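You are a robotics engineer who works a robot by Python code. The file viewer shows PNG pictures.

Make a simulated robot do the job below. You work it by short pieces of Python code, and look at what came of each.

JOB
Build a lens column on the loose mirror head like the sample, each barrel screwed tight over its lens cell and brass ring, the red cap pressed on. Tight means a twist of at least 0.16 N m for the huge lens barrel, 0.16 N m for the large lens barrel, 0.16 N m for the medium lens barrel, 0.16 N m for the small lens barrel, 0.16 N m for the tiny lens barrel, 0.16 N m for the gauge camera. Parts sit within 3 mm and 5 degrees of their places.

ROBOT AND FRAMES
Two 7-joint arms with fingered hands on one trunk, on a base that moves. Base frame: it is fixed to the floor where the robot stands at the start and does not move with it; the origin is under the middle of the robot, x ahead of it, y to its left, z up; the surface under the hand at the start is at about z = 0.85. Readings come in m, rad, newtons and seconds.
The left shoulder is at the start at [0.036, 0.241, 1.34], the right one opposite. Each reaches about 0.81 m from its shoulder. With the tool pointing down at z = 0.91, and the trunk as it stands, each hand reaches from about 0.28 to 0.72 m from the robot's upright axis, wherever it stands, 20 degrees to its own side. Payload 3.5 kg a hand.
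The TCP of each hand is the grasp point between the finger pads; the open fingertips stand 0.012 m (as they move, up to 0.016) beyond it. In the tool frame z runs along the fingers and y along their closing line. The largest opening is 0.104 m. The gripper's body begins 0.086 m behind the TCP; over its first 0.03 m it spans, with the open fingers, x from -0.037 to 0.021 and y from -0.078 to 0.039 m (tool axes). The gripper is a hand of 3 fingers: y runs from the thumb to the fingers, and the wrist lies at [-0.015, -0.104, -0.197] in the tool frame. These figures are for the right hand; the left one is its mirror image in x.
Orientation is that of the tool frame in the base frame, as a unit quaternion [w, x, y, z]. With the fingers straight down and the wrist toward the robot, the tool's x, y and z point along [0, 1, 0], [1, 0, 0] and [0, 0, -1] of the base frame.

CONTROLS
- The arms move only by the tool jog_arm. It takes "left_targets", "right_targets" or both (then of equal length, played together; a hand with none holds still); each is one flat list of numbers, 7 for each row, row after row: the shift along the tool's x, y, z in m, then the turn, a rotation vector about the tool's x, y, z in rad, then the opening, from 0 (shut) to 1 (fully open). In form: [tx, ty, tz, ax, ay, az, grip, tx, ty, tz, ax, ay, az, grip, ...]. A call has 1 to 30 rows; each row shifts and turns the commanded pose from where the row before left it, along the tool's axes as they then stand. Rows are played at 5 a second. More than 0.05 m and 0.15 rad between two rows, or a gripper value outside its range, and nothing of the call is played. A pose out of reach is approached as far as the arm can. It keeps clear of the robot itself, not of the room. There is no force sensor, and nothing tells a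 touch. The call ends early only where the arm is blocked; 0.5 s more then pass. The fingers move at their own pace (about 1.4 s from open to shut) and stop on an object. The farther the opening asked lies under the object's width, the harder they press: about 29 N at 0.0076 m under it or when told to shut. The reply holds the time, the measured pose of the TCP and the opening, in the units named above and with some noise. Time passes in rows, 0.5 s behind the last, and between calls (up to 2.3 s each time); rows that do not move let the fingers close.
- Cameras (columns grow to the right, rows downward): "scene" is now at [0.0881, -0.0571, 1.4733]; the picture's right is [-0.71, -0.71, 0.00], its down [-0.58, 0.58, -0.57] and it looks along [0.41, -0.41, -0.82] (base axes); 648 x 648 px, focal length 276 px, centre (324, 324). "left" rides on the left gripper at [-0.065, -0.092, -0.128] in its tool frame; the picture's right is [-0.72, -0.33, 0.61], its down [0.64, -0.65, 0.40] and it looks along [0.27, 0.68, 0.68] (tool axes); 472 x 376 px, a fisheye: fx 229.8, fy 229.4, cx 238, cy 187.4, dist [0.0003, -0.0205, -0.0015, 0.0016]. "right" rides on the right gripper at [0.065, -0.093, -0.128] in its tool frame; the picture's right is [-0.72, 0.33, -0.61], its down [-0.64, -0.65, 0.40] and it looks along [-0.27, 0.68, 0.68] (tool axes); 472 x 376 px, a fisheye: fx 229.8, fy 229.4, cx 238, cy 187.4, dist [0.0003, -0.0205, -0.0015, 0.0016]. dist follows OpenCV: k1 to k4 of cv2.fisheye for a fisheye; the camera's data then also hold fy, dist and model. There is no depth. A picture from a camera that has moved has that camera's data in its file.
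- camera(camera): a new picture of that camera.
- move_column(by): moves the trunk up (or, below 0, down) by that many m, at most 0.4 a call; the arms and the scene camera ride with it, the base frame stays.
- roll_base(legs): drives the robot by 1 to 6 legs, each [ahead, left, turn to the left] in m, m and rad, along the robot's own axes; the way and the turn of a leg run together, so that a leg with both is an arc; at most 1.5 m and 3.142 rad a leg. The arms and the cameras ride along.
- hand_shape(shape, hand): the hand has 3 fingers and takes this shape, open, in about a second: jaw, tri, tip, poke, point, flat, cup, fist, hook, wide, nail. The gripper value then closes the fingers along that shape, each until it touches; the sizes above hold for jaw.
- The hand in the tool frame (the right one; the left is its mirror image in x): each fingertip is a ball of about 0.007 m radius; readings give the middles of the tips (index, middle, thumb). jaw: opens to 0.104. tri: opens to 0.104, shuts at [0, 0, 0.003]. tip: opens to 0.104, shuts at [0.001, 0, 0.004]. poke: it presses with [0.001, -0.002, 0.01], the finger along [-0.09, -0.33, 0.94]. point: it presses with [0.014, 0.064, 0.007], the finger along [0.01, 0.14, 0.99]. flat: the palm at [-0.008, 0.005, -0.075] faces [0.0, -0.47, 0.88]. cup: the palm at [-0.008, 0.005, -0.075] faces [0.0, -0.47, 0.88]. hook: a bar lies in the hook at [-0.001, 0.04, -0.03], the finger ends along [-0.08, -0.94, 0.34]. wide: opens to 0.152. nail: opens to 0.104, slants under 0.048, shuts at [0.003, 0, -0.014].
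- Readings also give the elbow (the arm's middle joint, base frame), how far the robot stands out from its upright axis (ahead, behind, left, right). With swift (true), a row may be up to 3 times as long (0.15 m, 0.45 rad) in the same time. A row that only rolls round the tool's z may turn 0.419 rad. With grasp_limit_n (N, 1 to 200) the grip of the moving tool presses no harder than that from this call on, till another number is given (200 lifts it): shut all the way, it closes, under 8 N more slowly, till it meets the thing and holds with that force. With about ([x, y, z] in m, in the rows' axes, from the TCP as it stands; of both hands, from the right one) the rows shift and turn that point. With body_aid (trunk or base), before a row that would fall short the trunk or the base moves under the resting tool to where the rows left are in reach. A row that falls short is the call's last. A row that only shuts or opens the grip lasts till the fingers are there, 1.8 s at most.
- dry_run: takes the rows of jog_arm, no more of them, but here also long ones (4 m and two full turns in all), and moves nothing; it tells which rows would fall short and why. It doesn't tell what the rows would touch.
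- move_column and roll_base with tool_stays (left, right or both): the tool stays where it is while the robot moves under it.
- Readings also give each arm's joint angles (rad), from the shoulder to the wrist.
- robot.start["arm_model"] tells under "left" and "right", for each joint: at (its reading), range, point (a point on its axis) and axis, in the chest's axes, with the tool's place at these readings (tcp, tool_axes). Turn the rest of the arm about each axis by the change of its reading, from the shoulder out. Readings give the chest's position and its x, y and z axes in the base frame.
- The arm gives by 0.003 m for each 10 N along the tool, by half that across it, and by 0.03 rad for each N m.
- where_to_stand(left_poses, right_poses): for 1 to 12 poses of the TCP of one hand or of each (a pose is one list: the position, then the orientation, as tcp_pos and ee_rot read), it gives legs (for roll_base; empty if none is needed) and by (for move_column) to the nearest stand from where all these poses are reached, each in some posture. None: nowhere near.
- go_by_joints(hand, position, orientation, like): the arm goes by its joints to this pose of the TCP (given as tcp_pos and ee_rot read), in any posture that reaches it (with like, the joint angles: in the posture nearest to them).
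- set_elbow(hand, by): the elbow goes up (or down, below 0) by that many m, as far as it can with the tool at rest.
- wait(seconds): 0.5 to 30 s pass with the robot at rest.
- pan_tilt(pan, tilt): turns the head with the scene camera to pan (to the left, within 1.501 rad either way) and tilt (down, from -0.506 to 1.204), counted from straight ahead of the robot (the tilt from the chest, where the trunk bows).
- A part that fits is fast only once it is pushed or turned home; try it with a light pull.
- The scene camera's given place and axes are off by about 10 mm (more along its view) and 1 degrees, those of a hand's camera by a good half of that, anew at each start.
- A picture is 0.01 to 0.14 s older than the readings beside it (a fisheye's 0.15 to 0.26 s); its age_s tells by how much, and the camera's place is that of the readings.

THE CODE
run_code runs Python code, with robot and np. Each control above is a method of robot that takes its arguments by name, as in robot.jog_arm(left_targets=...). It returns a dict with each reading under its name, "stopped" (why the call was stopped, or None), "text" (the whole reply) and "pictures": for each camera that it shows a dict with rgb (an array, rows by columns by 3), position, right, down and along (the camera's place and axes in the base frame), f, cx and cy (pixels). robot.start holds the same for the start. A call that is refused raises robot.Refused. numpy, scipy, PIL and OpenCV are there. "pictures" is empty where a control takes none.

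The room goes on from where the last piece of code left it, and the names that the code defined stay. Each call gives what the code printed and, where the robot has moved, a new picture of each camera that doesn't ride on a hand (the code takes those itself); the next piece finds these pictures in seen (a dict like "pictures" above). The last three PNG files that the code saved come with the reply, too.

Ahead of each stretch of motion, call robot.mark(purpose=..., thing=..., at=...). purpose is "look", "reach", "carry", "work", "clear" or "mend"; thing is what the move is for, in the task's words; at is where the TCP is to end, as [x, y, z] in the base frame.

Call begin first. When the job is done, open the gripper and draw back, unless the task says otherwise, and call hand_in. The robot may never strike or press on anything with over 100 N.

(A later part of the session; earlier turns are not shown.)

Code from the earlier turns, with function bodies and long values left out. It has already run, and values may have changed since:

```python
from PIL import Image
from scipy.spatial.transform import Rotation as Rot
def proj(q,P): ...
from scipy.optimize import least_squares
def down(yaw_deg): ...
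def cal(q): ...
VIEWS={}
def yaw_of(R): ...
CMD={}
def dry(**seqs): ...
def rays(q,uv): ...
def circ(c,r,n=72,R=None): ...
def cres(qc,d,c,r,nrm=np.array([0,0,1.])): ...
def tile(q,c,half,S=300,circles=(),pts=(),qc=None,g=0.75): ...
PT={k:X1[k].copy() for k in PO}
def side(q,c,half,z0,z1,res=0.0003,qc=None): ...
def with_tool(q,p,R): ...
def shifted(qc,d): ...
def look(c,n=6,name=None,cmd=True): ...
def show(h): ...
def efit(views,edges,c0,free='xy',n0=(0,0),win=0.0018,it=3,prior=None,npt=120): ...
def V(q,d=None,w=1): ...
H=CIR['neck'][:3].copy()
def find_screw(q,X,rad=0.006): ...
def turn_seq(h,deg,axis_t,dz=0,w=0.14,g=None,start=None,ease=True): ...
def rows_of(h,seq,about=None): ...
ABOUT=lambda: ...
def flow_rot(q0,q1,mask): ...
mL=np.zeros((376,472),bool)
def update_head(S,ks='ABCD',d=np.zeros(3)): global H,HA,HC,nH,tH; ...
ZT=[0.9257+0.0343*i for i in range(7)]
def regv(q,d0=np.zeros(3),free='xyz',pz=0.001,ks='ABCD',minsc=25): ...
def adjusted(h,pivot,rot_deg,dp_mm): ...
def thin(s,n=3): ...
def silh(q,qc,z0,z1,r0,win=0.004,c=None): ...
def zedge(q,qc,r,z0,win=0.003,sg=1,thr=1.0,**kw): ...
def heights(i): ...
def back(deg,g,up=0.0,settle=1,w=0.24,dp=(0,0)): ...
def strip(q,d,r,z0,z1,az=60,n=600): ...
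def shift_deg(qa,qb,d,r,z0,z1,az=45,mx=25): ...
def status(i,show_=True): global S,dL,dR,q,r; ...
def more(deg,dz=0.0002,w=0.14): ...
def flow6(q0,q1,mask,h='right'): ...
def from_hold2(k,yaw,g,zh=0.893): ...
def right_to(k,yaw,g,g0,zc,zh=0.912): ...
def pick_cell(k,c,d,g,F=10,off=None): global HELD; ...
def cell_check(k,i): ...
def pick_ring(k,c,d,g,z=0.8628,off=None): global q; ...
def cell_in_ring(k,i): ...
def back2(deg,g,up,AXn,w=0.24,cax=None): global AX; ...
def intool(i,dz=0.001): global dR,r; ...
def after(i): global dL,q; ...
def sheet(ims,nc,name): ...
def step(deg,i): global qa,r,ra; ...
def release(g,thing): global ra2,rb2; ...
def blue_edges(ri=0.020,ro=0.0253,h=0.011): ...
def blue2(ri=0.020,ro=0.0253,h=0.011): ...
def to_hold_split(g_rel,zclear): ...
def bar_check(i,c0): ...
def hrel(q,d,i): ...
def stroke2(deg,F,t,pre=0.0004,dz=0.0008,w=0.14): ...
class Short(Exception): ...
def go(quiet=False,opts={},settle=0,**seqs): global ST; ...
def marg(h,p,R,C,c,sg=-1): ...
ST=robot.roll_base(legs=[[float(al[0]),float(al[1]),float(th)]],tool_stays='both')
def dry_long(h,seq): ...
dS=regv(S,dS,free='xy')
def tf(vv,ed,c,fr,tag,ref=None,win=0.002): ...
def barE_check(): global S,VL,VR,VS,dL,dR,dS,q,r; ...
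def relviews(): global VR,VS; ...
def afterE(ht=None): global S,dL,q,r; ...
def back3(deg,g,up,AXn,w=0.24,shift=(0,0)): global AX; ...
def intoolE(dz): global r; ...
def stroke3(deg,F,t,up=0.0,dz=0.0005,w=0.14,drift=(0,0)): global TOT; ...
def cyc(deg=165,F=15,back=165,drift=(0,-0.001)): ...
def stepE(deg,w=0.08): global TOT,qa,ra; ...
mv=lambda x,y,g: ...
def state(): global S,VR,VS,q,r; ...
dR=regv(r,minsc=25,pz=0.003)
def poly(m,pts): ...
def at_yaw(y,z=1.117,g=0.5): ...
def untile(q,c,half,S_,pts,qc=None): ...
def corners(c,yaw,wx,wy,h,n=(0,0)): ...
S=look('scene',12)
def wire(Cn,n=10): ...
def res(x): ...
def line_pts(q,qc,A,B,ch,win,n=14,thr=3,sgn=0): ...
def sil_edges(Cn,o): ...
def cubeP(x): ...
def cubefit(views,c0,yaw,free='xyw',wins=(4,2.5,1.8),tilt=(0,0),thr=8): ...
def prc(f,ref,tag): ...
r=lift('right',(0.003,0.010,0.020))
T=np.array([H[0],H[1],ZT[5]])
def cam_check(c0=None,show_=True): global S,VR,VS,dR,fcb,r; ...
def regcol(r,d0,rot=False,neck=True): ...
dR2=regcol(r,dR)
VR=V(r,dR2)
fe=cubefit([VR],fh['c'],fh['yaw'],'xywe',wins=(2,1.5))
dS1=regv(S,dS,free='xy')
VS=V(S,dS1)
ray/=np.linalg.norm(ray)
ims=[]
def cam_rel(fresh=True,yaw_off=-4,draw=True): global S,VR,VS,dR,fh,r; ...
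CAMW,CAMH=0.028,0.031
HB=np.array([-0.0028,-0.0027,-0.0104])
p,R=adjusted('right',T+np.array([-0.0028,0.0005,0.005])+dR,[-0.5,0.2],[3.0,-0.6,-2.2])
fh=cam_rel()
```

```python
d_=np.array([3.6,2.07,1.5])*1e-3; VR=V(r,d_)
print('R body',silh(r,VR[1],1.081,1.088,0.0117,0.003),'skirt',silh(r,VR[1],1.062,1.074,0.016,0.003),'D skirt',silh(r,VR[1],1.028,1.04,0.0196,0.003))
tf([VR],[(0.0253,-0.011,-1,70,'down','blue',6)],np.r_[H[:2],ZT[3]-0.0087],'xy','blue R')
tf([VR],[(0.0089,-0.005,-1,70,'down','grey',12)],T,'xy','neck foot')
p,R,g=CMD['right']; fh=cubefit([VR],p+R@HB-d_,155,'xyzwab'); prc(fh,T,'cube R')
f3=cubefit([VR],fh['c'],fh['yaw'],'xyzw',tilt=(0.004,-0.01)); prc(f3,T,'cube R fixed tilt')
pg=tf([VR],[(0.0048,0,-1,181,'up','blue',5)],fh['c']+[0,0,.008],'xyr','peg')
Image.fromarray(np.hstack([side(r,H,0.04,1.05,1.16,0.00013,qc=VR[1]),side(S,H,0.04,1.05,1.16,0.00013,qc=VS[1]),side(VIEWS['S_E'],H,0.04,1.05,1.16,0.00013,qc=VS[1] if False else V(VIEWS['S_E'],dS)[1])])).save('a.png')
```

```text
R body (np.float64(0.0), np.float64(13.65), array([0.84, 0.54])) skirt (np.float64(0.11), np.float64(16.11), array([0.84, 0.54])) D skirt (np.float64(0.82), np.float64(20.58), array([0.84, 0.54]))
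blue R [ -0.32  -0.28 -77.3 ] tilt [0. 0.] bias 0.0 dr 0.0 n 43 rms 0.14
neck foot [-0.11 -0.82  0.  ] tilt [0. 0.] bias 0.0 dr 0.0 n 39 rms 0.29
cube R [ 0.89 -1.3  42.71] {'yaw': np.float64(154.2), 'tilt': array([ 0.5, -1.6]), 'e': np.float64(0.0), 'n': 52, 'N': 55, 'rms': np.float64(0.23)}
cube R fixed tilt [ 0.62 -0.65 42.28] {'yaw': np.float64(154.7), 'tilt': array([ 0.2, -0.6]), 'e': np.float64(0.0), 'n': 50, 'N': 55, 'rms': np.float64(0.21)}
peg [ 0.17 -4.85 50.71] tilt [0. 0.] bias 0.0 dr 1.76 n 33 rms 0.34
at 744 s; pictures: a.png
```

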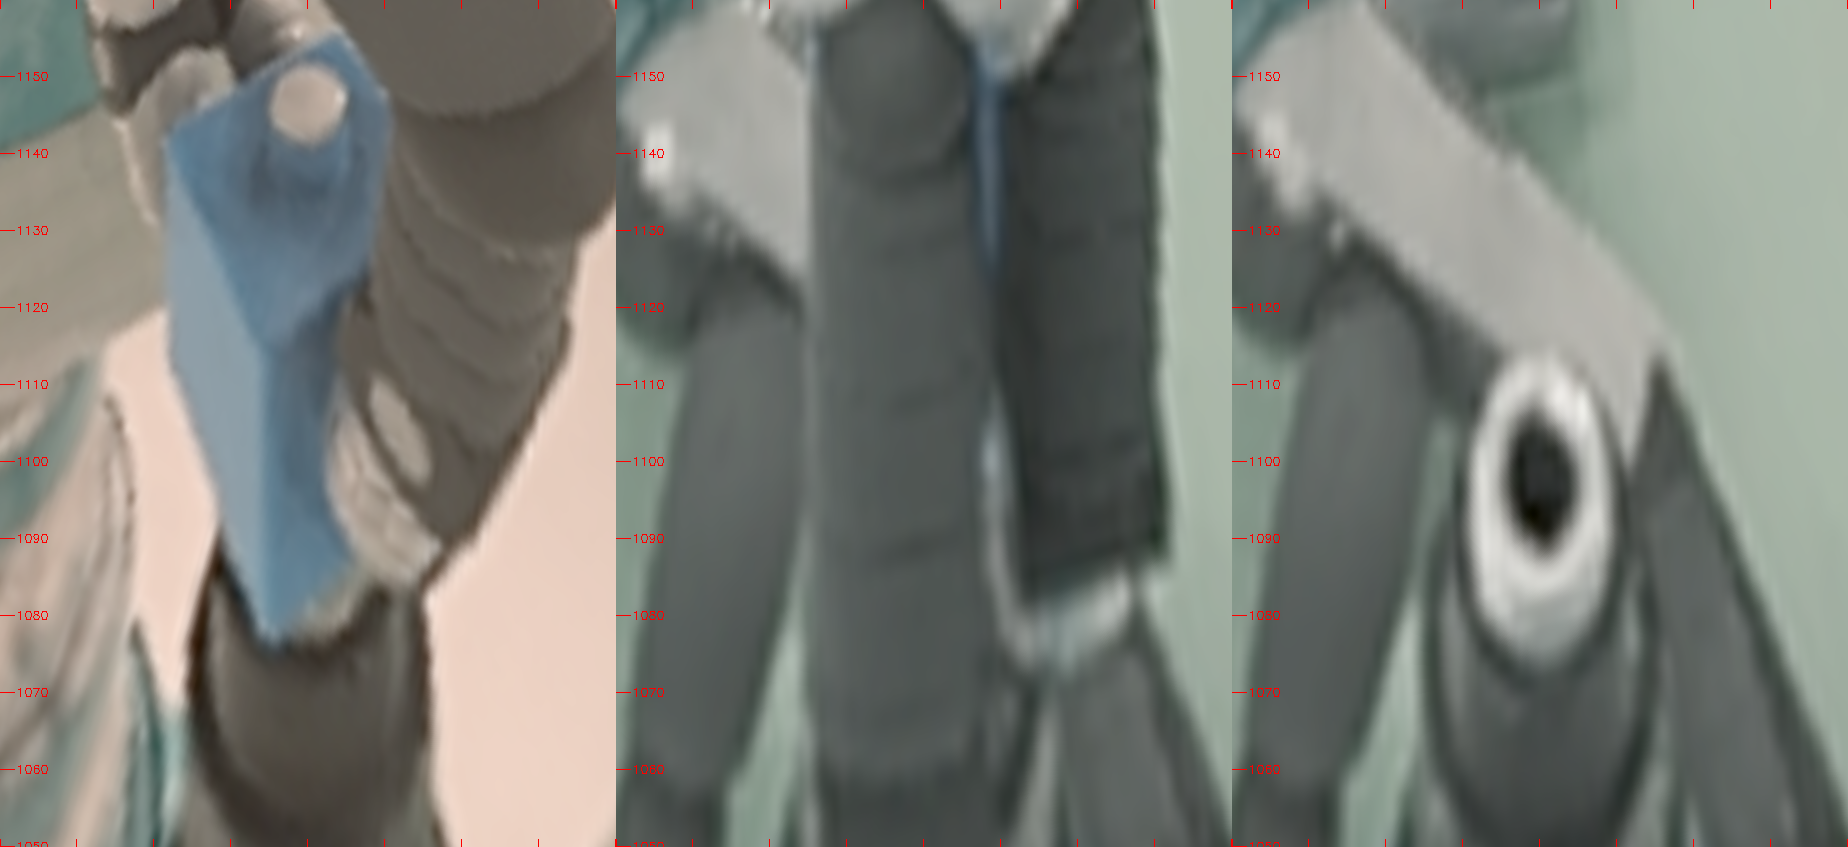

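```python
p,R,g=CMD['right']; rprev=r; Sprev=S
go(right=[(p-[0,0,z],R,g) for z in (0.0012,0.0026,0.004,0.0055)],settle=3)
def cam_z(d0=None,draw=True):
    global r,S,VR,VS,fh,dR
    r=look('right',12); S=look('scene',12); p,R,g=CMD['right']; Rr=r['rep'][1]; r=with_tool(r,p,Rr)
    qc=cal(r); d0=dR if d0 is None else d0; it=[]
    for k in 'ABCD':
        u,n,sc=find_screw(r,PT['scr'+k]+d0,0.004)
        if n>=14 and sc>25: it.append((PT['scr'+k],u))
    cb_=np.r_[H[:2],ZT[3]-0.0087-0.011]+[-0.0003,0,0]; fb=efit([V(r,d0)],[(0.0253,0,-1,70,'down','blue',6)],cb_,'xy',win=0.003); D=rays(r,fb['pts'][0])
    s=least_squares(lambda d:np.concatenate([(proj(shifted(qc,d),P)-u)*2 for P,u in it]+[cres(shifted(qc,d),D,cb_,0.0253)*0.6]),d0,x_scale=1e-3); dR=s.x; print('reg',np.round(dR*1e3,2),len(it),np.round(np.abs(s.fun).max(),2))
    VR=V(r,dR); VS=V(S,regv(S,dS,free='xy'))
    fh=cubefit([VR],p+Rr@HB-dR,yaw_of(R)-4,'xyzwab'); prc(fh,T,'cube R'); print('   in tool',np.round(Rr.T@(fh['c']+dR-p)*1e3,1))
    f3=cubefit([VR],np.r_[T[:2],fh['c'][2]],fh['yaw'],'xyzw'); prc(f3,T,'cube level')
    if draw: Image.fromarray(np.hstack([side(r,H,0.04,1.05,1.16,0.00015,qc=VR[1]),side(S,H,0.04,1.05,1.16,0.00015,qc=VS[1]),tile(r,T+[0,0,.02],0.04,734,circles=[wire(cubeP(fh['x']),20)],qc=VR[1])[:len(np.arange(1.16,1.05,-0.00015))]])).save('a.png')
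cam_z(d_)
```

```text
right t 745.7 cmd [ 0.3241 -0.2274  1.1248] read-cmd [-2.3 -0.9 -1.3] cam-cmd [-0.6 -1.8 -0. ] rot [ 0.4  -0.19 -0.43] yaw 158.6 w 0.022
   tips [[0.0052, 0.0169, 0.0037], [-0.0103, 0.0168, 0.0034], [-0.0003, -0.0213, 0.0035]] q [1.747, 0.023, -1.539, 1.529, 2.306, -1.747, -1.742] elb [0.2418, -0.4616, 1.3082]
reg [4.14 1.92 0.88] 3 0.47
scene reg [ 0.55 -0.04  0.  ] 0.13 {'A': (21, 33), 'B': (14, 9), 'C': (24, 53), 'D': (24, 52)}
cube R [-0.37 -0.37 36.81] {'yaw': np.float64(155.9), 'tilt': array([-0.1, -1.2]), 'e': np.float64(0.0), 'n': 53, 'N': 55, 'rms': np.float64(0.21)}
   in tool [ -2.8  -2.4 -10.1]
cube level [-0.6   0.43 36.24] {'yaw': np.float64(156.6), 'tilt': array([0., 0.]), 'e': np.float64(0.0), 'n': 52, 'N': 55, 'rms': np.float64(0.23)}
at 746 s; pictures: scene, a.png
```

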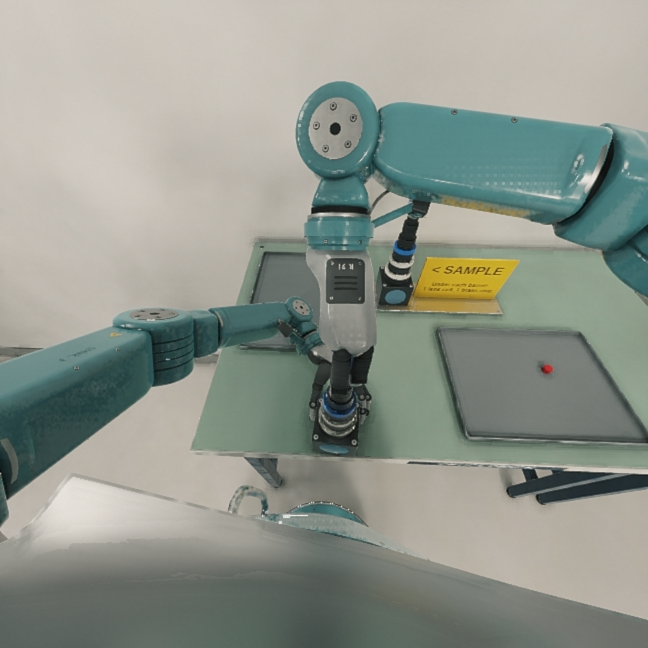

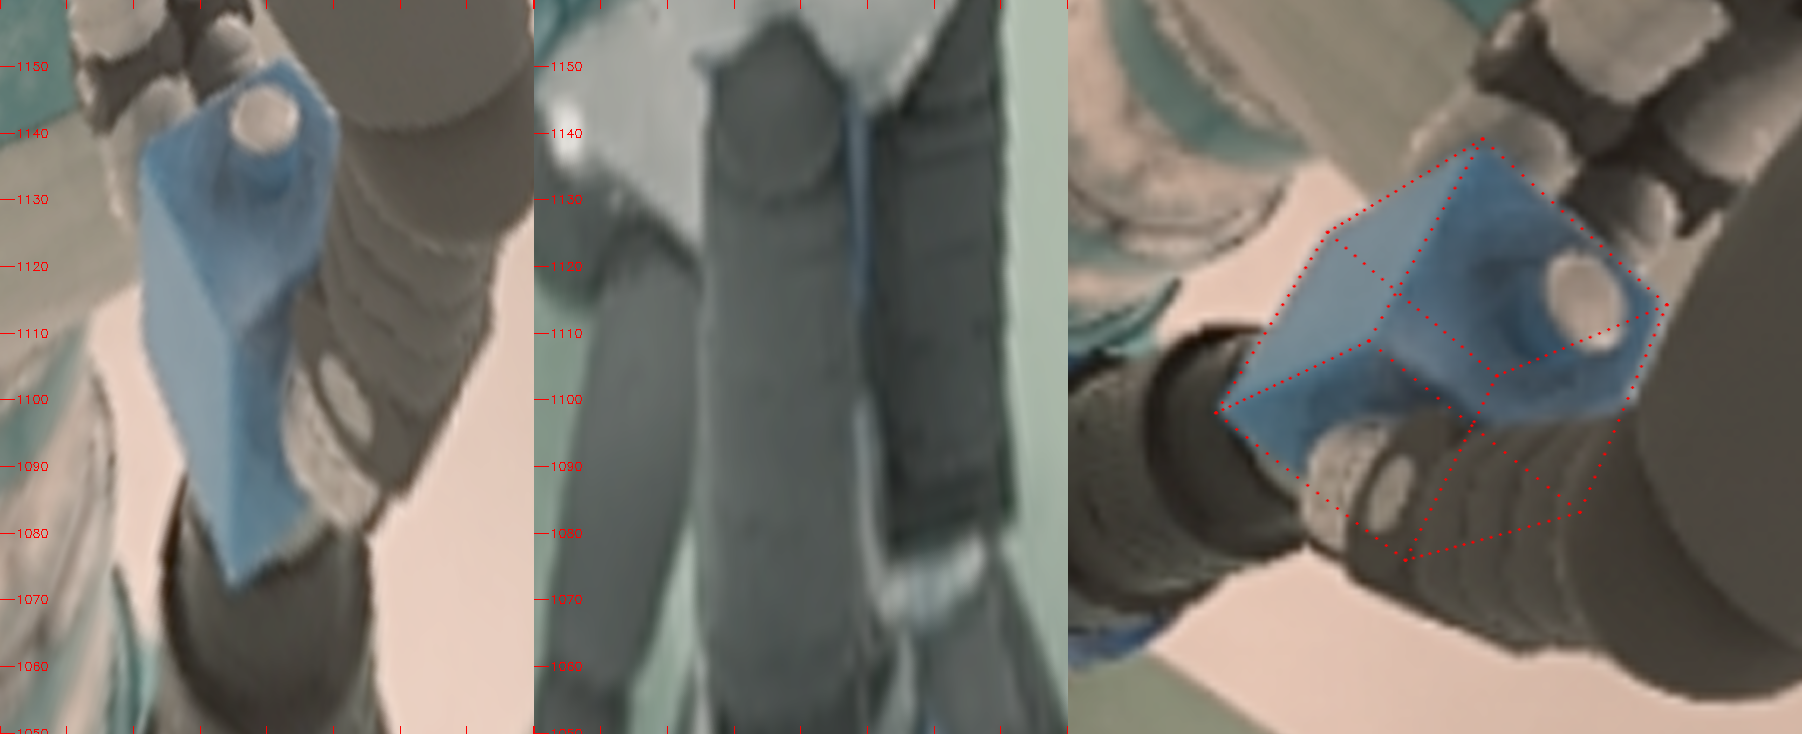

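```python
AX=np.array([-0.0028,-0.0024]); HB=np.array([-0.0028,-0.0024,-0.0102]); qref=look('left',10)
TILT=Rot.from_rotvec(np.radians([-0.4,0.2,0])).as_matrix()
def turn_w(c,z0,z1,y0,y1,g,w=0.14,drift=(0,0),tilt=None):
    n=max(1,int(np.ceil(abs(np.radians(y1-y0))/w+1))); wt=np.ones(n)
    if n>=3: wt[0]=wt[-1]=0.5
    out=[]
    for f in np.cumsum(wt)/wt.sum():
        Rr=(TILT if tilt is None else tilt)@down(y0+f*(y1-y0)); out.append((np.r_[c[:2]+f*np.array(drift),z0+f*(z1-z0)]-Rr@np.r_[AX,0],Rr,g))
    return out
p,R,g=CMD['right']; cax=p+R@np.r_[AX,0]; print('cmd axis-H',(cax-H)[:2]*1e3)
s=[(p-[0,0,0.001],R,0.0)]+turn_w(cax,cax[2]-0.001,cax[2]-0.0014,159,36,0.0,drift=(-0.0008,-0.0005))
dry(right=s)
robot.mark(purpose="work",thing="gauge camera",at=[float(v) for v in s[-1][0]])
go(right=s,settle=2); TOT=123
cam_z(np.array([0.002,0.0005,0.001])); q=look('left',8); print('left',flow_rot(qref,q,mL))
fs=cubefit([VS],fh['c'],fh['yaw'],'xyw',wins=(3,2,1.5)); prc(fs,T,'cube S')
f2=cubefit([VR,VS],fh['c'],fh['yaw'],'xyzwab',wins=(3,2,1.5)); prc(f2,T,'cube RS')
Image.fromarray(tile(S,T+[0,0,.02],0.045,700,circles=[wire(cubeP(f2['x']),20)],qc=VS[1],pts=f2['pts'][1])).save('b.png')
```

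```text
cmd axis-H [3.72902781 1.56591719]
18 rows: every row is in reach
right t 750.0 cmd [ 0.3268 -0.2225  1.1233] read-cmd [-0.8 -0.3  0.2] cam-cmd [-0.7 -2.2  0.5] rot [ 0.25 -0.   -0.11] yaw 35.9 w 0.022
   tips [[0.0052, 0.0169, 0.0037], [-0.0103, 0.0168, 0.0034], [0.0011, -0.0208, 0.0039]] q [2.299, 0.361, -1.988, 2.339, 1.33, -0.59, 1.004] elb [0.1343, -0.5167, 1.445]
reg [0.75 0.62 2.21] 3 0.58
scene reg [0.58 0.03 0.  ] 0.11 {'A': (24, 49), 'B': (12, 17), 'C': (24, 61), 'D': (24, 49)}
cube R [ 1.54  0.12 33.71] {'yaw': np.float64(32.8), 'tilt': array([-1.8, -0.7]), 'e': np.float64(0.0), 'n': 48, 'N': 53, 'rms': np.float64(0.22)}
   in tool [-2.7 -3.2 -9.8]
cube level [ 2.5   0.39 33.31] {'yaw': np.float64(32.8), 'tilt': array([0., 0.]), 'e': np.float64(0.0), 'n': 49, 'N': 54, 'rms': np.float64(0.23)}
left (array([0.028, 0.02 , 0.016]), 35, 39)
cube S [ 2.07 -1.12 33.71] {'yaw': np.float64(32.4), 'tilt': array([0., 0.]), 'e': np.float64(0.0), 'n': 69, 'N': 70, 'rms': np.float64(0.28)}
cube RS [ 0.67 -0.14 35.7 ] {'yaw': np.float64(33.6), 'tilt': array([ 0.3, -0. ]), 'e': np.float64(0.0), 'n': 106, 'N': 120, 'rms': np.float64(0.35)}
at 750 s; pictures: scene, a.png, b.png
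```

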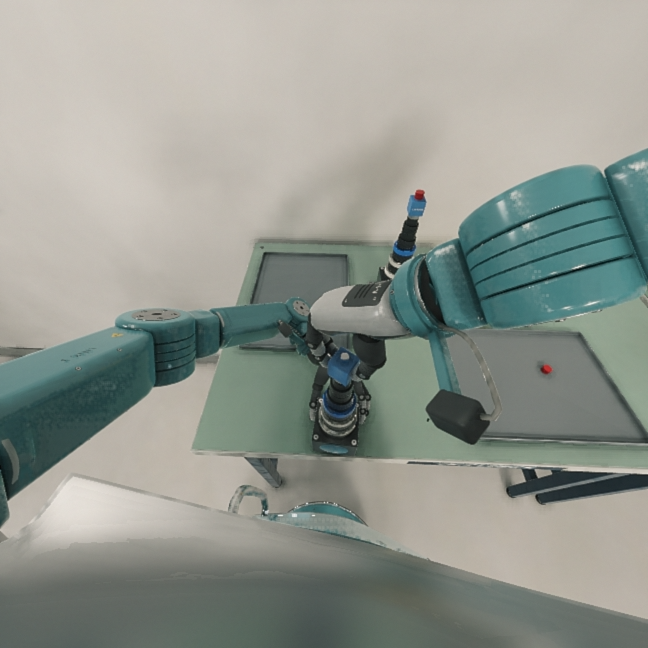

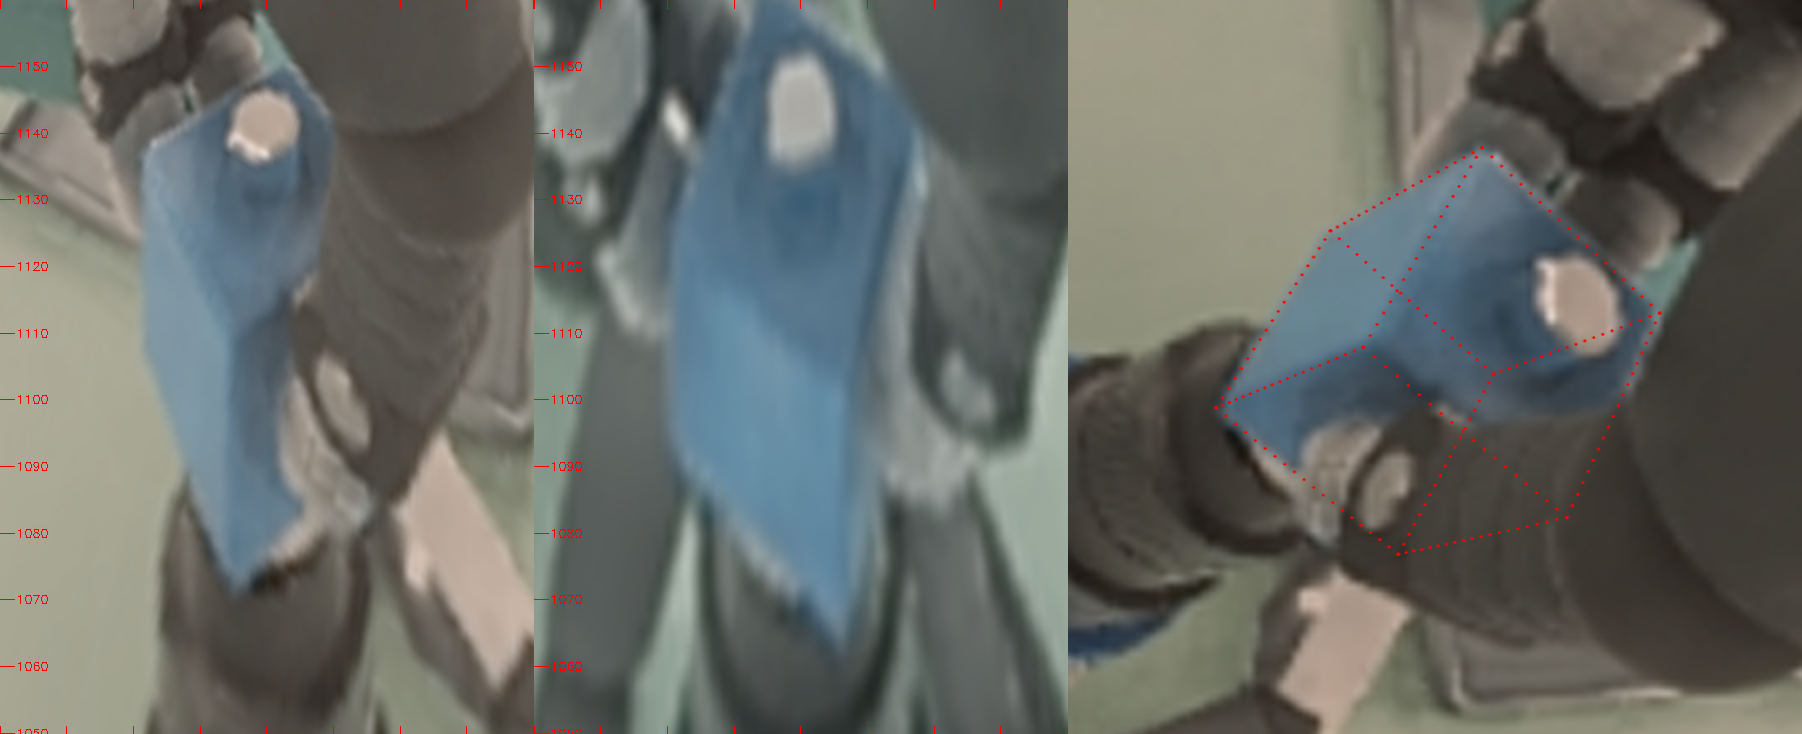

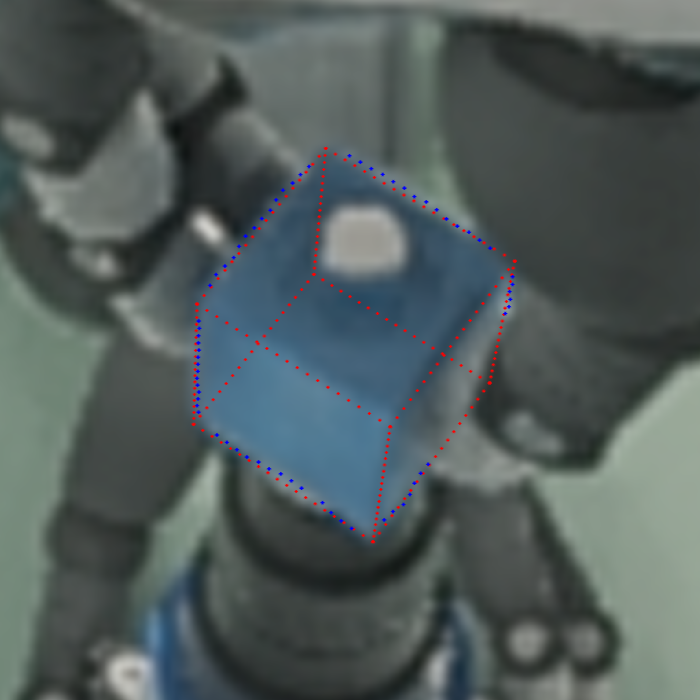

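```python
TILT=np.eye(3); CY=33.2
back3(180,0.56,0.0005,(-0.0028,-0.0022),shift=(0.0005,0.0012)); show('right')
def cam_in_tool(yaw_off=-3):
    global r,fh
    r=look('right',10); p,R,g=CMD['right']
    fh=cubefit([V(r)],p+R@HB,yaw_of(R)+yaw_off,'xyzw',wins=(5,3,2,1.5)); t=R.T@(fh['c']-p); dy=(fh['yaw']-yaw_of(R)+45)%90-45
    print('block in tool',np.round(t*1e3,1),'yaw off %.1f'%dy,fh['n'],fh['N'],fh['rms']); return t,dy
t,dy=cam_in_tool(); S=look('scene',10); VS=V(S,regv(S,dS,free='xy'))
fs=cubefit([VS],T+[0,0,.036],33,'xyw',wins=(3,2,1.5)); prc(fs,T,'cube S')
fs=cubefit([VS],T+[0.0002,-0.0001,.036],33,'zw',wins=(3,2,1.5)); prc(fs,T,'cube S z')
Image.fromarray(np.hstack([tile(r,CMD['right'][0],0.045,700,circles=[wire(cubeP(fh['x']),20)]),tile(S,T+[0,0,.02],0.045,700,circles=[wire(cubeP(fs['x']),20)],qc=VS[1])])).save('a.png')
```

```text
right t 755.2 cmd [ 0.3269 -0.2285  1.1238] read-cmd [-0.7 -0.6 -0.8] cam-cmd [-1.1 -2.5  0.3] rot [ 0.09 -0.12  0.  ] yaw -144.0 w 0.0574
   tips [[0.0066, 0.0355, 0.0036], [-0.0116, 0.0362, 0.0036], [0.0011, -0.0365, 0.0033]] q [1.885, -0.199, -1.655, 1.522, 2.145, -2.012, -2.573] elb [0.26, -0.3979, 1.3461]
block in tool [-6.1  1.3 -7. ] yaw off -6.0 65 84 0.3
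scene reg [ 0.68 -0.16  0.  ] 0.14 {'A': (24, 34), 'B': (13, 11), 'C': (24, 51), 'D': (24, 48)}
cube S [ 0.41 -0.49 36.  ] {'yaw': np.float64(33.1), 'tilt': array([0., 0.]), 'e': np.float64(0.0), 'n': 83, 'N': 84, 'rms': np.float64(0.25)}
cube S z [ 0.2  -0.1  36.65] {'yaw': np.float64(33.7), 'tilt': array([0., 0.]), 'e': np.float64(0.0), 'n': 84, 'N': 84, 'rms': np.float64(0.28)}
at 755 s; pictures: scene, a.png
```

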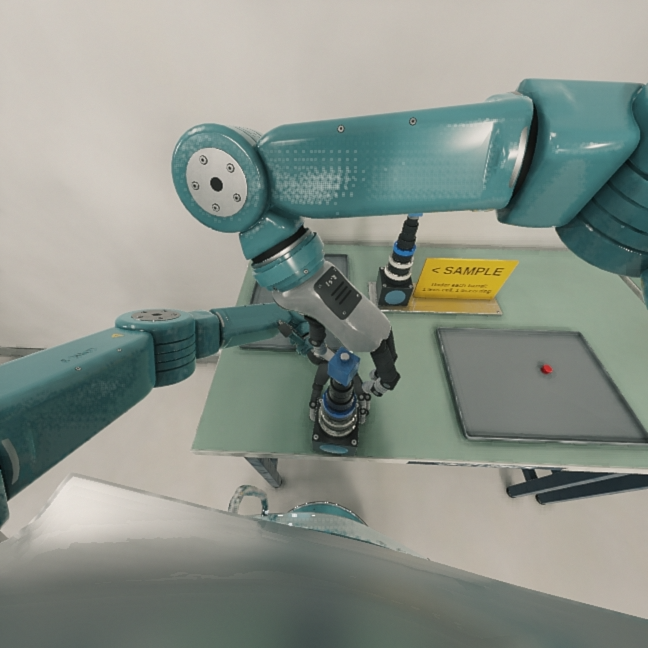

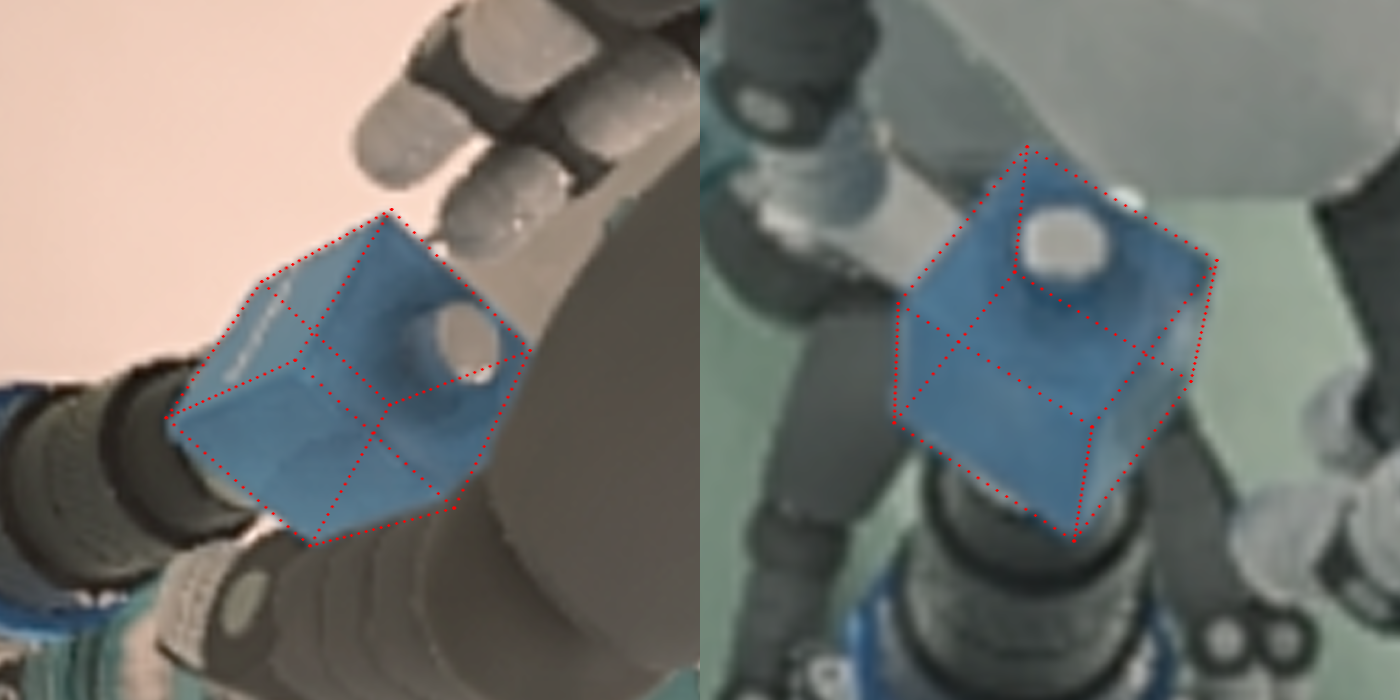

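```python
def cam_in_tool(zt=-0.0100,yaw_off=-3,fresh=True):
    global r,fh
    if fresh: r=look('right',10)
    p,R,g=CMD['right']; best_=None
    for dx,dy in [(0,0),(-2,0),(2,0),(0,2),(0,-2),(-2,2),(2,-2)]:
        f=cubefit([V(r)],p+R@np.r_[AX+np.array([dx,dy])*1e-3,zt],yaw_of(R)+yaw_off,'xyw',wins=(3,2,1.5))
        if best_ is None or f['n']>best_['n']: best_=f
    fh=best_; t=R.T@(fh['c']-p); dy=(fh['yaw']-yaw_of(R)+45)%90-45
    print('block in tool',np.round(t*1e3,1),'yaw off %.1f'%dy,fh['n'],fh['N'],fh['rms']); return t,dy
t,dy=cam_in_tool(fresh=False)
f2=cubefit([V(r)],fh['c'],fh['yaw'],'xyzw',wins=(1.5,1.2)); p,R,g=CMD['right']; print(R.T@(f2['c']-p)*1e3,f2['yaw'],f2['n'])
Image.fromarray(tile(r,CMD['right'][0],0.045,700,circles=[wire(cubeP(fh['x']),20)],pts=fh['pts'][0])).save('a.png')
```

```text
block in tool [ -4.5  -1.  -10. ] yaw off -1.6 68 84 0.15
[-6.05836241  1.13841188 -7.31192388] -149.9 68
at 755 s; pictures: a.png
```

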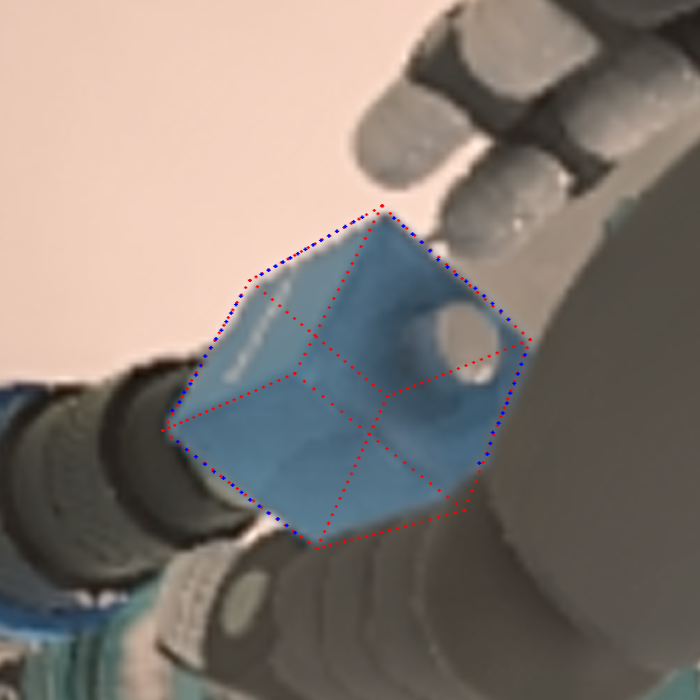

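```python
AX=np.array([-0.0026,-0.0022]); END=np.array([0.002,0.001])
def cam_stroke(t,deg,F=14,dz=0.0005,end=None,w=0.14):
    global TOT
    p,R,g=CMD['right']; e=np.clip(t[:2]-AX,-0.003,0.003); s=[]
    if np.abs(e).max()>0.0006: p=p+R@np.r_[e,0]; s=[(p,R,g)]
    cax=p+R@np.r_[AX,0]; y0=yaw_of(R)%360; dr=(H[:2]+(END if end is None else end)-cax[:2])*deg/180
    s+=[(p,R,0.0)]+turn_w(cax,cax[2],cax[2]-dz,y0,y0-deg,0.0,drift=dr,w=w); print('axis-H',np.round((cax-H)[:2]*1e3,1),'rows',len(s))
    go(right=s,opts=dict(grasp_limit_n=F),settle=2); TOT+=deg; print('total',TOT)
def cam_after():
    global r,S,q,VS,T,fs
    r=look('right',8); S=look('scene',10); q=look('left',8); p,R,g=CMD['right']
    update_head(S,'ACD',dS); T=np.array([H[0],H[1],ZT[5]]); VS=V(S,dS); print('left',flow_rot(qref,q,mL))
    f=cubefit([V(r)],p+R@np.r_[AX,HB[2]],yaw_of(R)-3,'xyw',wins=(3,2,1.5)); print('block in hand',np.round(R.T@(f['c']-p)*1e3,1),'yaw off %.1f'%(f['yaw']-yaw_of(R)),f['n'])
    try:
        fs=cubefit([VS],T+[0.0002,-0.0001,.036],f['yaw'],'zw',wins=(3,2,1.5)); prc(fs,T,'cube S z')
        Image.fromarray(np.hstack([tile(r,p,0.045,600),tile(S,T+[0,0,.02],0.045,600,circles=[wire(cubeP(fs['x']),20)],qc=VS[1])])).save('a.png')
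    except Exception as ex: print(ex)
    return f
cam_stroke(t,180); f=cam_after()
```

```text
axis-H [1.4 3. ] rows 26
right t 761.8 cmd [ 0.3258 -0.2228  1.1233] read-cmd [-0.8 -0.9 -0.6] cam-cmd [ 0.7 -2.1 -1.2] rot [ 0.27 -0.08 -0.16] yaw 35.8 w 0.0226
   tips [[0.0074, 0.0161, 0.0041], [-0.0099, 0.0174, 0.0041], [0.0006, -0.0219, 0.0032]] q [2.838, -0.052, -2.443, 2.346, 2.194, 0.161, 0.414] elb [0.1042, -0.3645, 1.5538]
total 303
head [ 0.3233 -0.2271  0.9215] yaw -27.4 ['A', 'C', 'D'] res 0.13
left (array([0.038, 0.035, 0.008]), 34, 39)
block in hand [ -2.8  -2.  -10.2] yaw off -1.0 49
cube S z [ 0.2  -0.1  36.09] {'yaw': np.float64(34.5), 'tilt': array([0., 0.]), 'e': np.float64(0.0), 'n': 67, 'N': 70, 'rms': np.float64(0.22)}
at 762 s; pictures: scene, a.png
```

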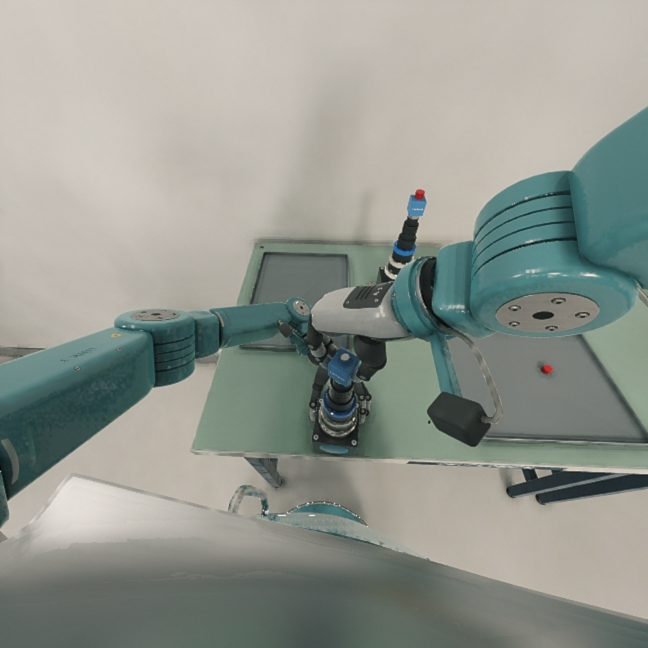

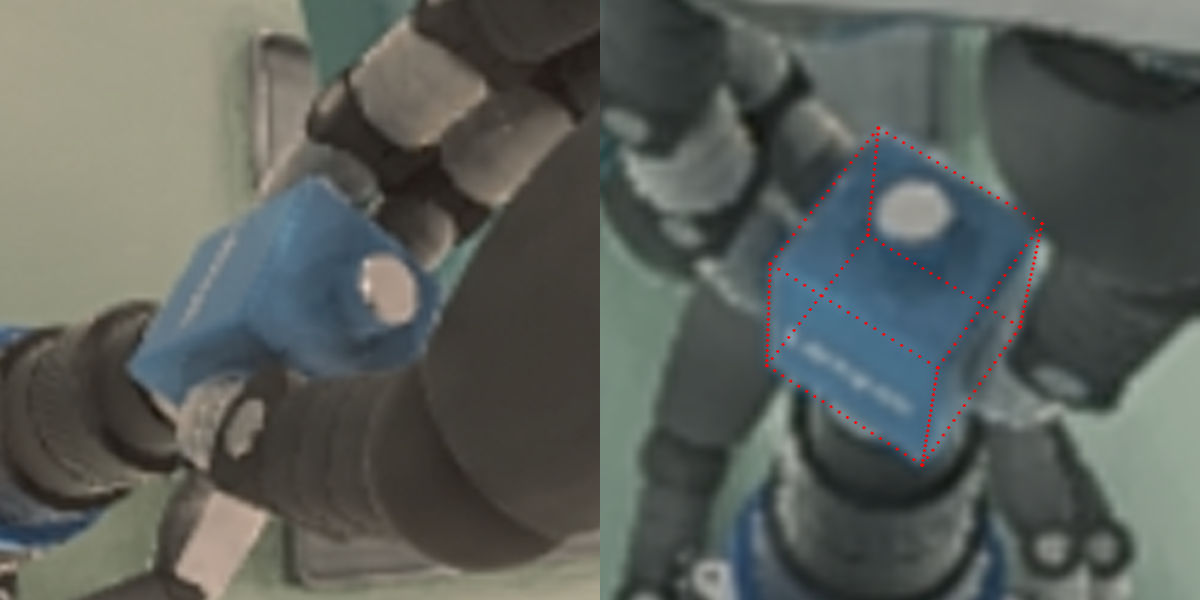

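```python
def back_seq(deg,g,shift=(0,0),w=0.24):
    p,R,_=CMD['right']; c0=p+R@np.r_[AX,0]+np.r_[shift,0]; R1=down(yaw_of(R)); p1=c0-R1@np.r_[AX,0]
    s=[(p,R,g),(p1,R1,g)]; return s+turn_seq('right',deg,AX,0,w=w,g=g,start=list(s[-1]))
print(robot.start['arm_model']['right']['range']); print(ST['text'])
s=back_seq(180,0.56,(-0.0004,0.0018))
e=s[-1]; cax=e[0]+e[1]@np.r_[AX,0]; s2=turn_w(cax,cax[2],cax[2],216,36,0.0,w=0.28)
print(robot.dry_run(right_targets=rows_of('right',s))['text'].split('\nright fingertips')[0][:600])
print(len(s+s2)); print(robot.dry_run(right_targets=rows_of('right',s+s2))['text'].split('\nright fingertips')[0][:600])
```

```text
[[-1.15192, 2.96706], [-0.40143, 2.56563], [-2.56563, 2.56563], [0.03491, 2.51327], [-2.86234, 2.86234], [-2.00713, 2.00713], [-3.00197, 3.00197]]
t: 761.8
left_tcp_pos: [0.3427, -0.2358, 0.8884]
left_ee_rot: [-0.116, 0.811, -0.173, -0.546]
left_width: 0.0859
left_shape: jaw
left_fingertips: [[-0.006, 0.0458, 0.0051], [0.0109, 0.0462, 0.0047], [0.0005, -0.0455, 0.005]]
left_joint angles: [0.995, 0.234, -1.548, 0.803, 2.435, -1.492, -0.763]
left_elbow: [0.4542, -0.0017, 1.0961]
right_tcp_pos: [0.325, -0.2237, 1.1227]
right_ee_rot: [0.0, 0.454, 0.891, 0.003]
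right_width: 0.0226
right_shape: jaw
right_fingertips: [[0.0074, 0.0161, 0.0041], [-0.0099, 0.0174, 0.0041], [0.0006, -0.0219, 0.0032]]
right_joint angles: [2.838, -0.052, -2.443, 2.346, 2.194, 0.161, 0.414]
right_elbow: [0.1042, -0.3645, 1.5538]
right joints allow a turn about the tool's z of: [0.175, -3.665]
trunk travel left (down, up): [-0.375, 0.379]
robot x, y, heading: [0.0566, -0.0915, -0.554]
stands out: [0.543, 0.24, 0.347, 0.302]
chest position: [0.0843, -0.1085, 1.2813]
chest axes: [[0.8482, -0.5243, -0.0758], [0.5258, 0.8506, -0.0001], [0.0645, -0.0398, 0.9971]]
head pan, tilt: [0.199, 0.902]
every row is in reach
30
every row is in reach
at 762 s; pictures: scene
```

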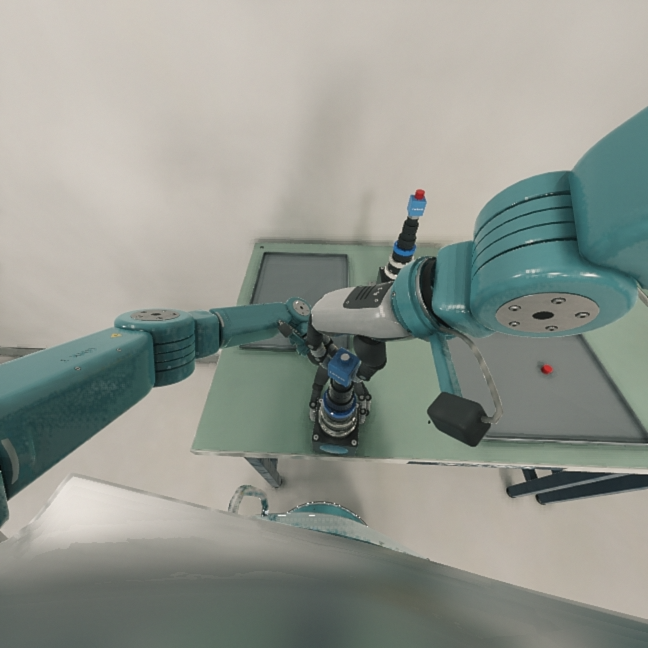

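```python
def ok_dry(s):
    tx=robot.dry_run(right_targets=rows_of('right',s))['text'].split('\nright fingertips')[0]
    if not tx.startswith('every row is in reach'): print(tx[:700]); return False
    return True
def cam_cycle(deg=180,back=180,F=14):
    s=back_seq(back,0.56,(-0.0004,0.0018),w=0.22)
    if not ok_dry(s): return False
    go(right=s,opts=ABOUT(),settle=2)
    t,dy=cam_in_tool(zt=HB[2],yaw_off=-1.5)
    if np.abs(t[:2]-AX).max()>0.004 or abs(dy)>6 or fh['n']<45: print('odd'); return False
    p,R,g=CMD['right']; cax=p+R@np.r_[t[:2],0]; y0=yaw_of(R)%360
    if not ok_dry(turn_w(cax,cax[2],cax[2],y0,y0-deg,0.0,drift=(H[:2]+END-cax[:2])*deg/180)): return False
    cam_stroke(t,deg,F); cam_after(); return True
cam_cycle()
```

```text
right t 767.3 cmd [ 0.3249 -0.2278  1.1233] read-cmd [ 1.2 -1.2 -0.2] cam-cmd [-1.2 -1.  -0.9] rot [ 0.51 -0.11 -0.31] yaw -144.3 w 0.0584
   tips [[0.0057, 0.0361, 0.0048], [-0.011, 0.0361, 0.004], [0.0005, -0.038, 0.0037]] q [1.866, -0.195, -1.646, 1.527, 2.136, -2.014, -2.559] elb [0.2616, -0.4011, 1.3392]
block in tool [ -2.8  -1.8 -10.2] yaw off -1.5 69 84 0.29
axis-H [1.9 2.7] rows 25
right t 773.9 cmd [ 0.3255 -0.2227  1.1228] read-cmd [-0.7 -0.4 -0.4] cam-cmd [-0.1 -1.6 -2.5] rot [ 0.23 -0.23 -0.23] yaw 35.8 w 0.0217
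   tips [[0.006, 0.0161, 0.0038], [-0.0102, 0.0172, 0.0051], [0.0009, -0.0222, 0.0029]] q [2.845, -0.065, -2.452, 2.347, 2.173, 0.176, 0.442] elb [0.1051, -0.3603, 1.5479]
total 483
head [ 0.323  -0.2275  0.9215] yaw -27.2 ['A', 'C', 'D'] res 0.22
left (array([-0.086,  0.123,  0.087]), 28, 39)
block in hand [ -2.6  -2.1 -10.2] yaw off -0.8 50
cube S z [ 0.2  -0.1  35.14] {'yaw': np.float64(34.1), 'tilt': array([0., 0.]), 'e': np.float64(0.0), 'n': 71, 'N': 71, 'rms': np.float64(0.22)}
at 774 s; pictures: scene, a.png
```

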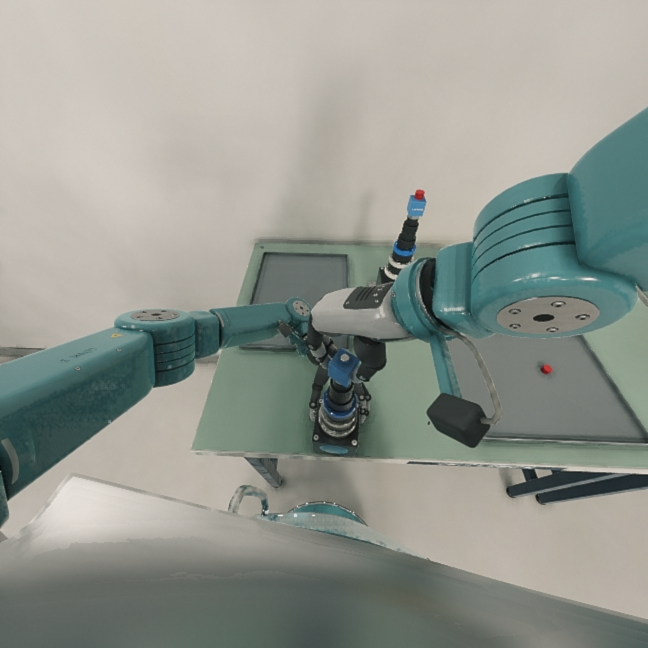

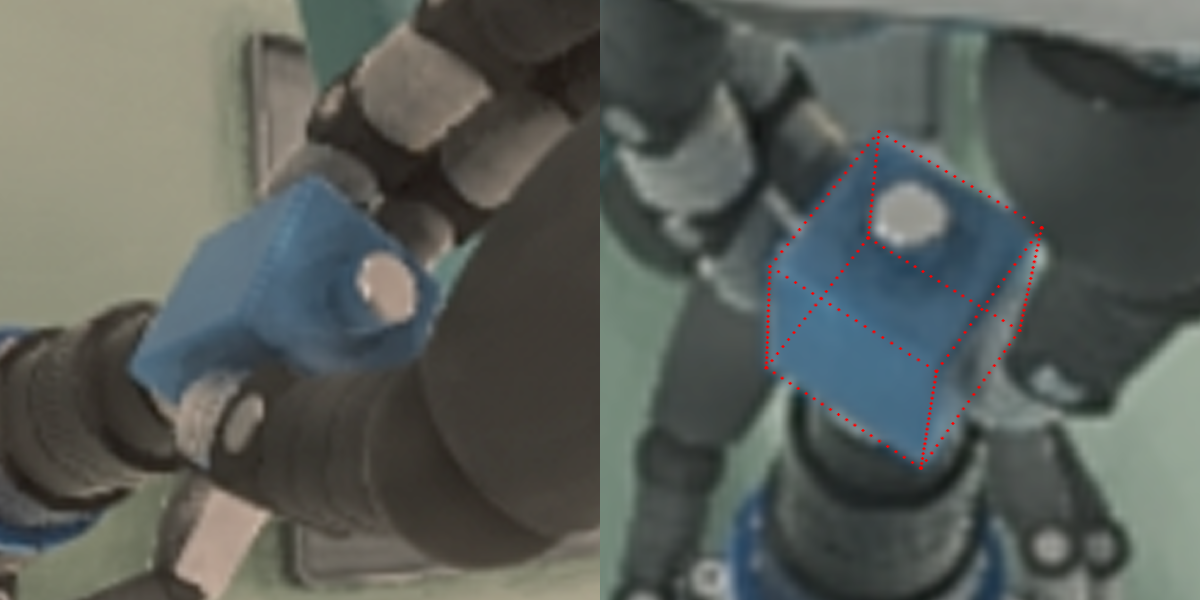

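```python
def twist_state():
    rr=look('right',6); p,R,g=CMD['right']
    f=cubefit([V(rr)],p+R@np.r_[AX,HB[2]],yaw_of(R)-1,'xyw',wins=(3,2,1.5)); t=R.T@(f['c']-p); dy=(f['yaw']-yaw_of(R)+180)%360-180
    rz=np.degrees(Rot.from_matrix(rr['rep'][1]@R.T).as_rotvec())[2]
    print('  in hand',np.round(t*1e3,1),'block lag %.1f'%dy,'wrist lag %.2f'%rz,'n',f['n'],'w',ST['right_width']); return dy,rz
def cam_cycle2(part=72,deg=180,back=180,F=14):
    global TOT
    s=back_seq(back,0.56,(-0.0004,0.0018),w=0.22)
    if not ok_dry(s): return False
    go(right=s,opts=ABOUT(),settle=2,quiet=True)
    t,dy=cam_in_tool(zt=HB[2],yaw_off=-1.5)
    if np.abs(t[:2]-AX).max()>0.004 or abs(dy)>6 or fh['n']<45: print('odd'); return False
    p,R,g=CMD['right']; e=np.clip(t[:2]-AX,-0.003,0.003); s=[]
    if np.abs(e).max()>0.0006: p=p+R@np.r_[e,0]; s=[(p,R,g)]
    cax=p+R@np.r_[AX,0]; y0=yaw_of(R)%360; dr=(H[:2]+END-cax[:2])*deg/180; fr=part/deg
    s1=s+[(p,R,0.0)]+turn_w(cax,cax[2],cax[2]-0.0005*fr,y0,y0-part,0.0,drift=dr*fr)
    s2=turn_w(cax+np.r_[dr*fr,0],cax[2]-0.0005*fr,cax[2]-0.0005,y0-part,y0-deg,0.0,drift=dr*(1-fr))
    if not ok_dry(s1+s2): return False
    go(right=s1,opts=dict(grasp_limit_n=F),quiet=True); TOT+=part; print('total',TOT)
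    dy,rz=twist_state()
    if dy>2.0 or rz>0.45: print('twist'); return False
    go(right=s2,settle=2); TOT+=deg-part; print('total',TOT); cam_after(); dy,rz=twist_state()
    return not (dy>2.0 or rz>0.45)
print(cam_cycle2() and cam_cycle2())
```

```text
block in tool [ -3.3  -2.2 -10.2] yaw off -1.8 68 84 0.3
total 555
  in hand [ -3.6  -2.3 -10.2] block lag 0.4 wrist lag -0.53 n 49 w 0.0236
right t 787.0 cmd [ 0.3253 -0.2231  1.1223] read-cmd [-0.7 -1.1 -1. ] cam-cmd [-0.3 -2.  -1. ] rot [ 0.13 -0.14 -0.33] yaw 35.7 w 0.0233
   tips [[0.0062, 0.017, 0.0031], [-0.0109, 0.0166, 0.0042], [0.0006, -0.0211, 0.0028]] q [2.868, -0.094, -2.471, 2.349, 2.091, 0.211, 0.538] elb [0.1024, -0.3484, 1.5526]
total 663
head [ 0.3231 -0.2274  0.9215] yaw -27.0 ['A', 'C', 'D'] res 0.24
left (array([-0.017,  0.04 ,  0.017]), 31, 39)
block in hand [ -3.2  -1.9 -10.2] yaw off 0.4 48
cube S z [ 0.2  -0.1  36.01] {'yaw': np.float64(35.5), 'tilt': array([0., 0.]), 'e': np.float64(0.0), 'n': 61, 'N': 72, 'rms': np.float64(0.39)}
  in hand [ -3.2  -1.9 -10.2] block lag -0.3 wrist lag -0.33 n 48 w 0.0233
block in tool [ -3.7  -1.4 -10.2] yaw off -1.6 68 84 0.23
total 735
  in hand [ -2.6  -2.8 -10.2] block lag 1.3 wrist lag -0.45 n 51 w 0.0227
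right t 799.8 cmd [ 0.3253 -0.223   1.1218] read-cmd [ 1.4 -2.8 -0.9] cam-cmd [-0.6 -1.9 -1.2] rot [ 0.55 -0.11 -0.34] yaw 35.7 w 0.0214
   tips [[0.0073, 0.0173, 0.0043], [-0.0113, 0.017, 0.004], [0.0011, -0.022, 0.0026]] q [2.864, -0.087, -2.471, 2.351, 2.096, 0.211, 0.529] elb [0.1012, -0.3495, 1.5526]
total 843
head [ 0.3227 -0.2277  0.9215] yaw -27.1 ['A', 'C', 'D'] res 0.26
left (array([-0.005,  0.009,  0.065]), 33, 39)
block in hand [ -1.8  -2.5 -10.2] yaw off 0.3 51
cube S z [ 0.2  -0.1  34.11] {'yaw': np.float64(35.8), 'tilt': array([0., 0.]), 'e': np.float64(0.0), 'n': 66, 'N': 70, 'rms': np.float64(0.28)}
  in hand [ -1.9  -2.4 -10.2] block lag 0.7 wrist lag -0.34 n 51 w 0.0214
True
at 800 s; pictures: scene, a.png
```

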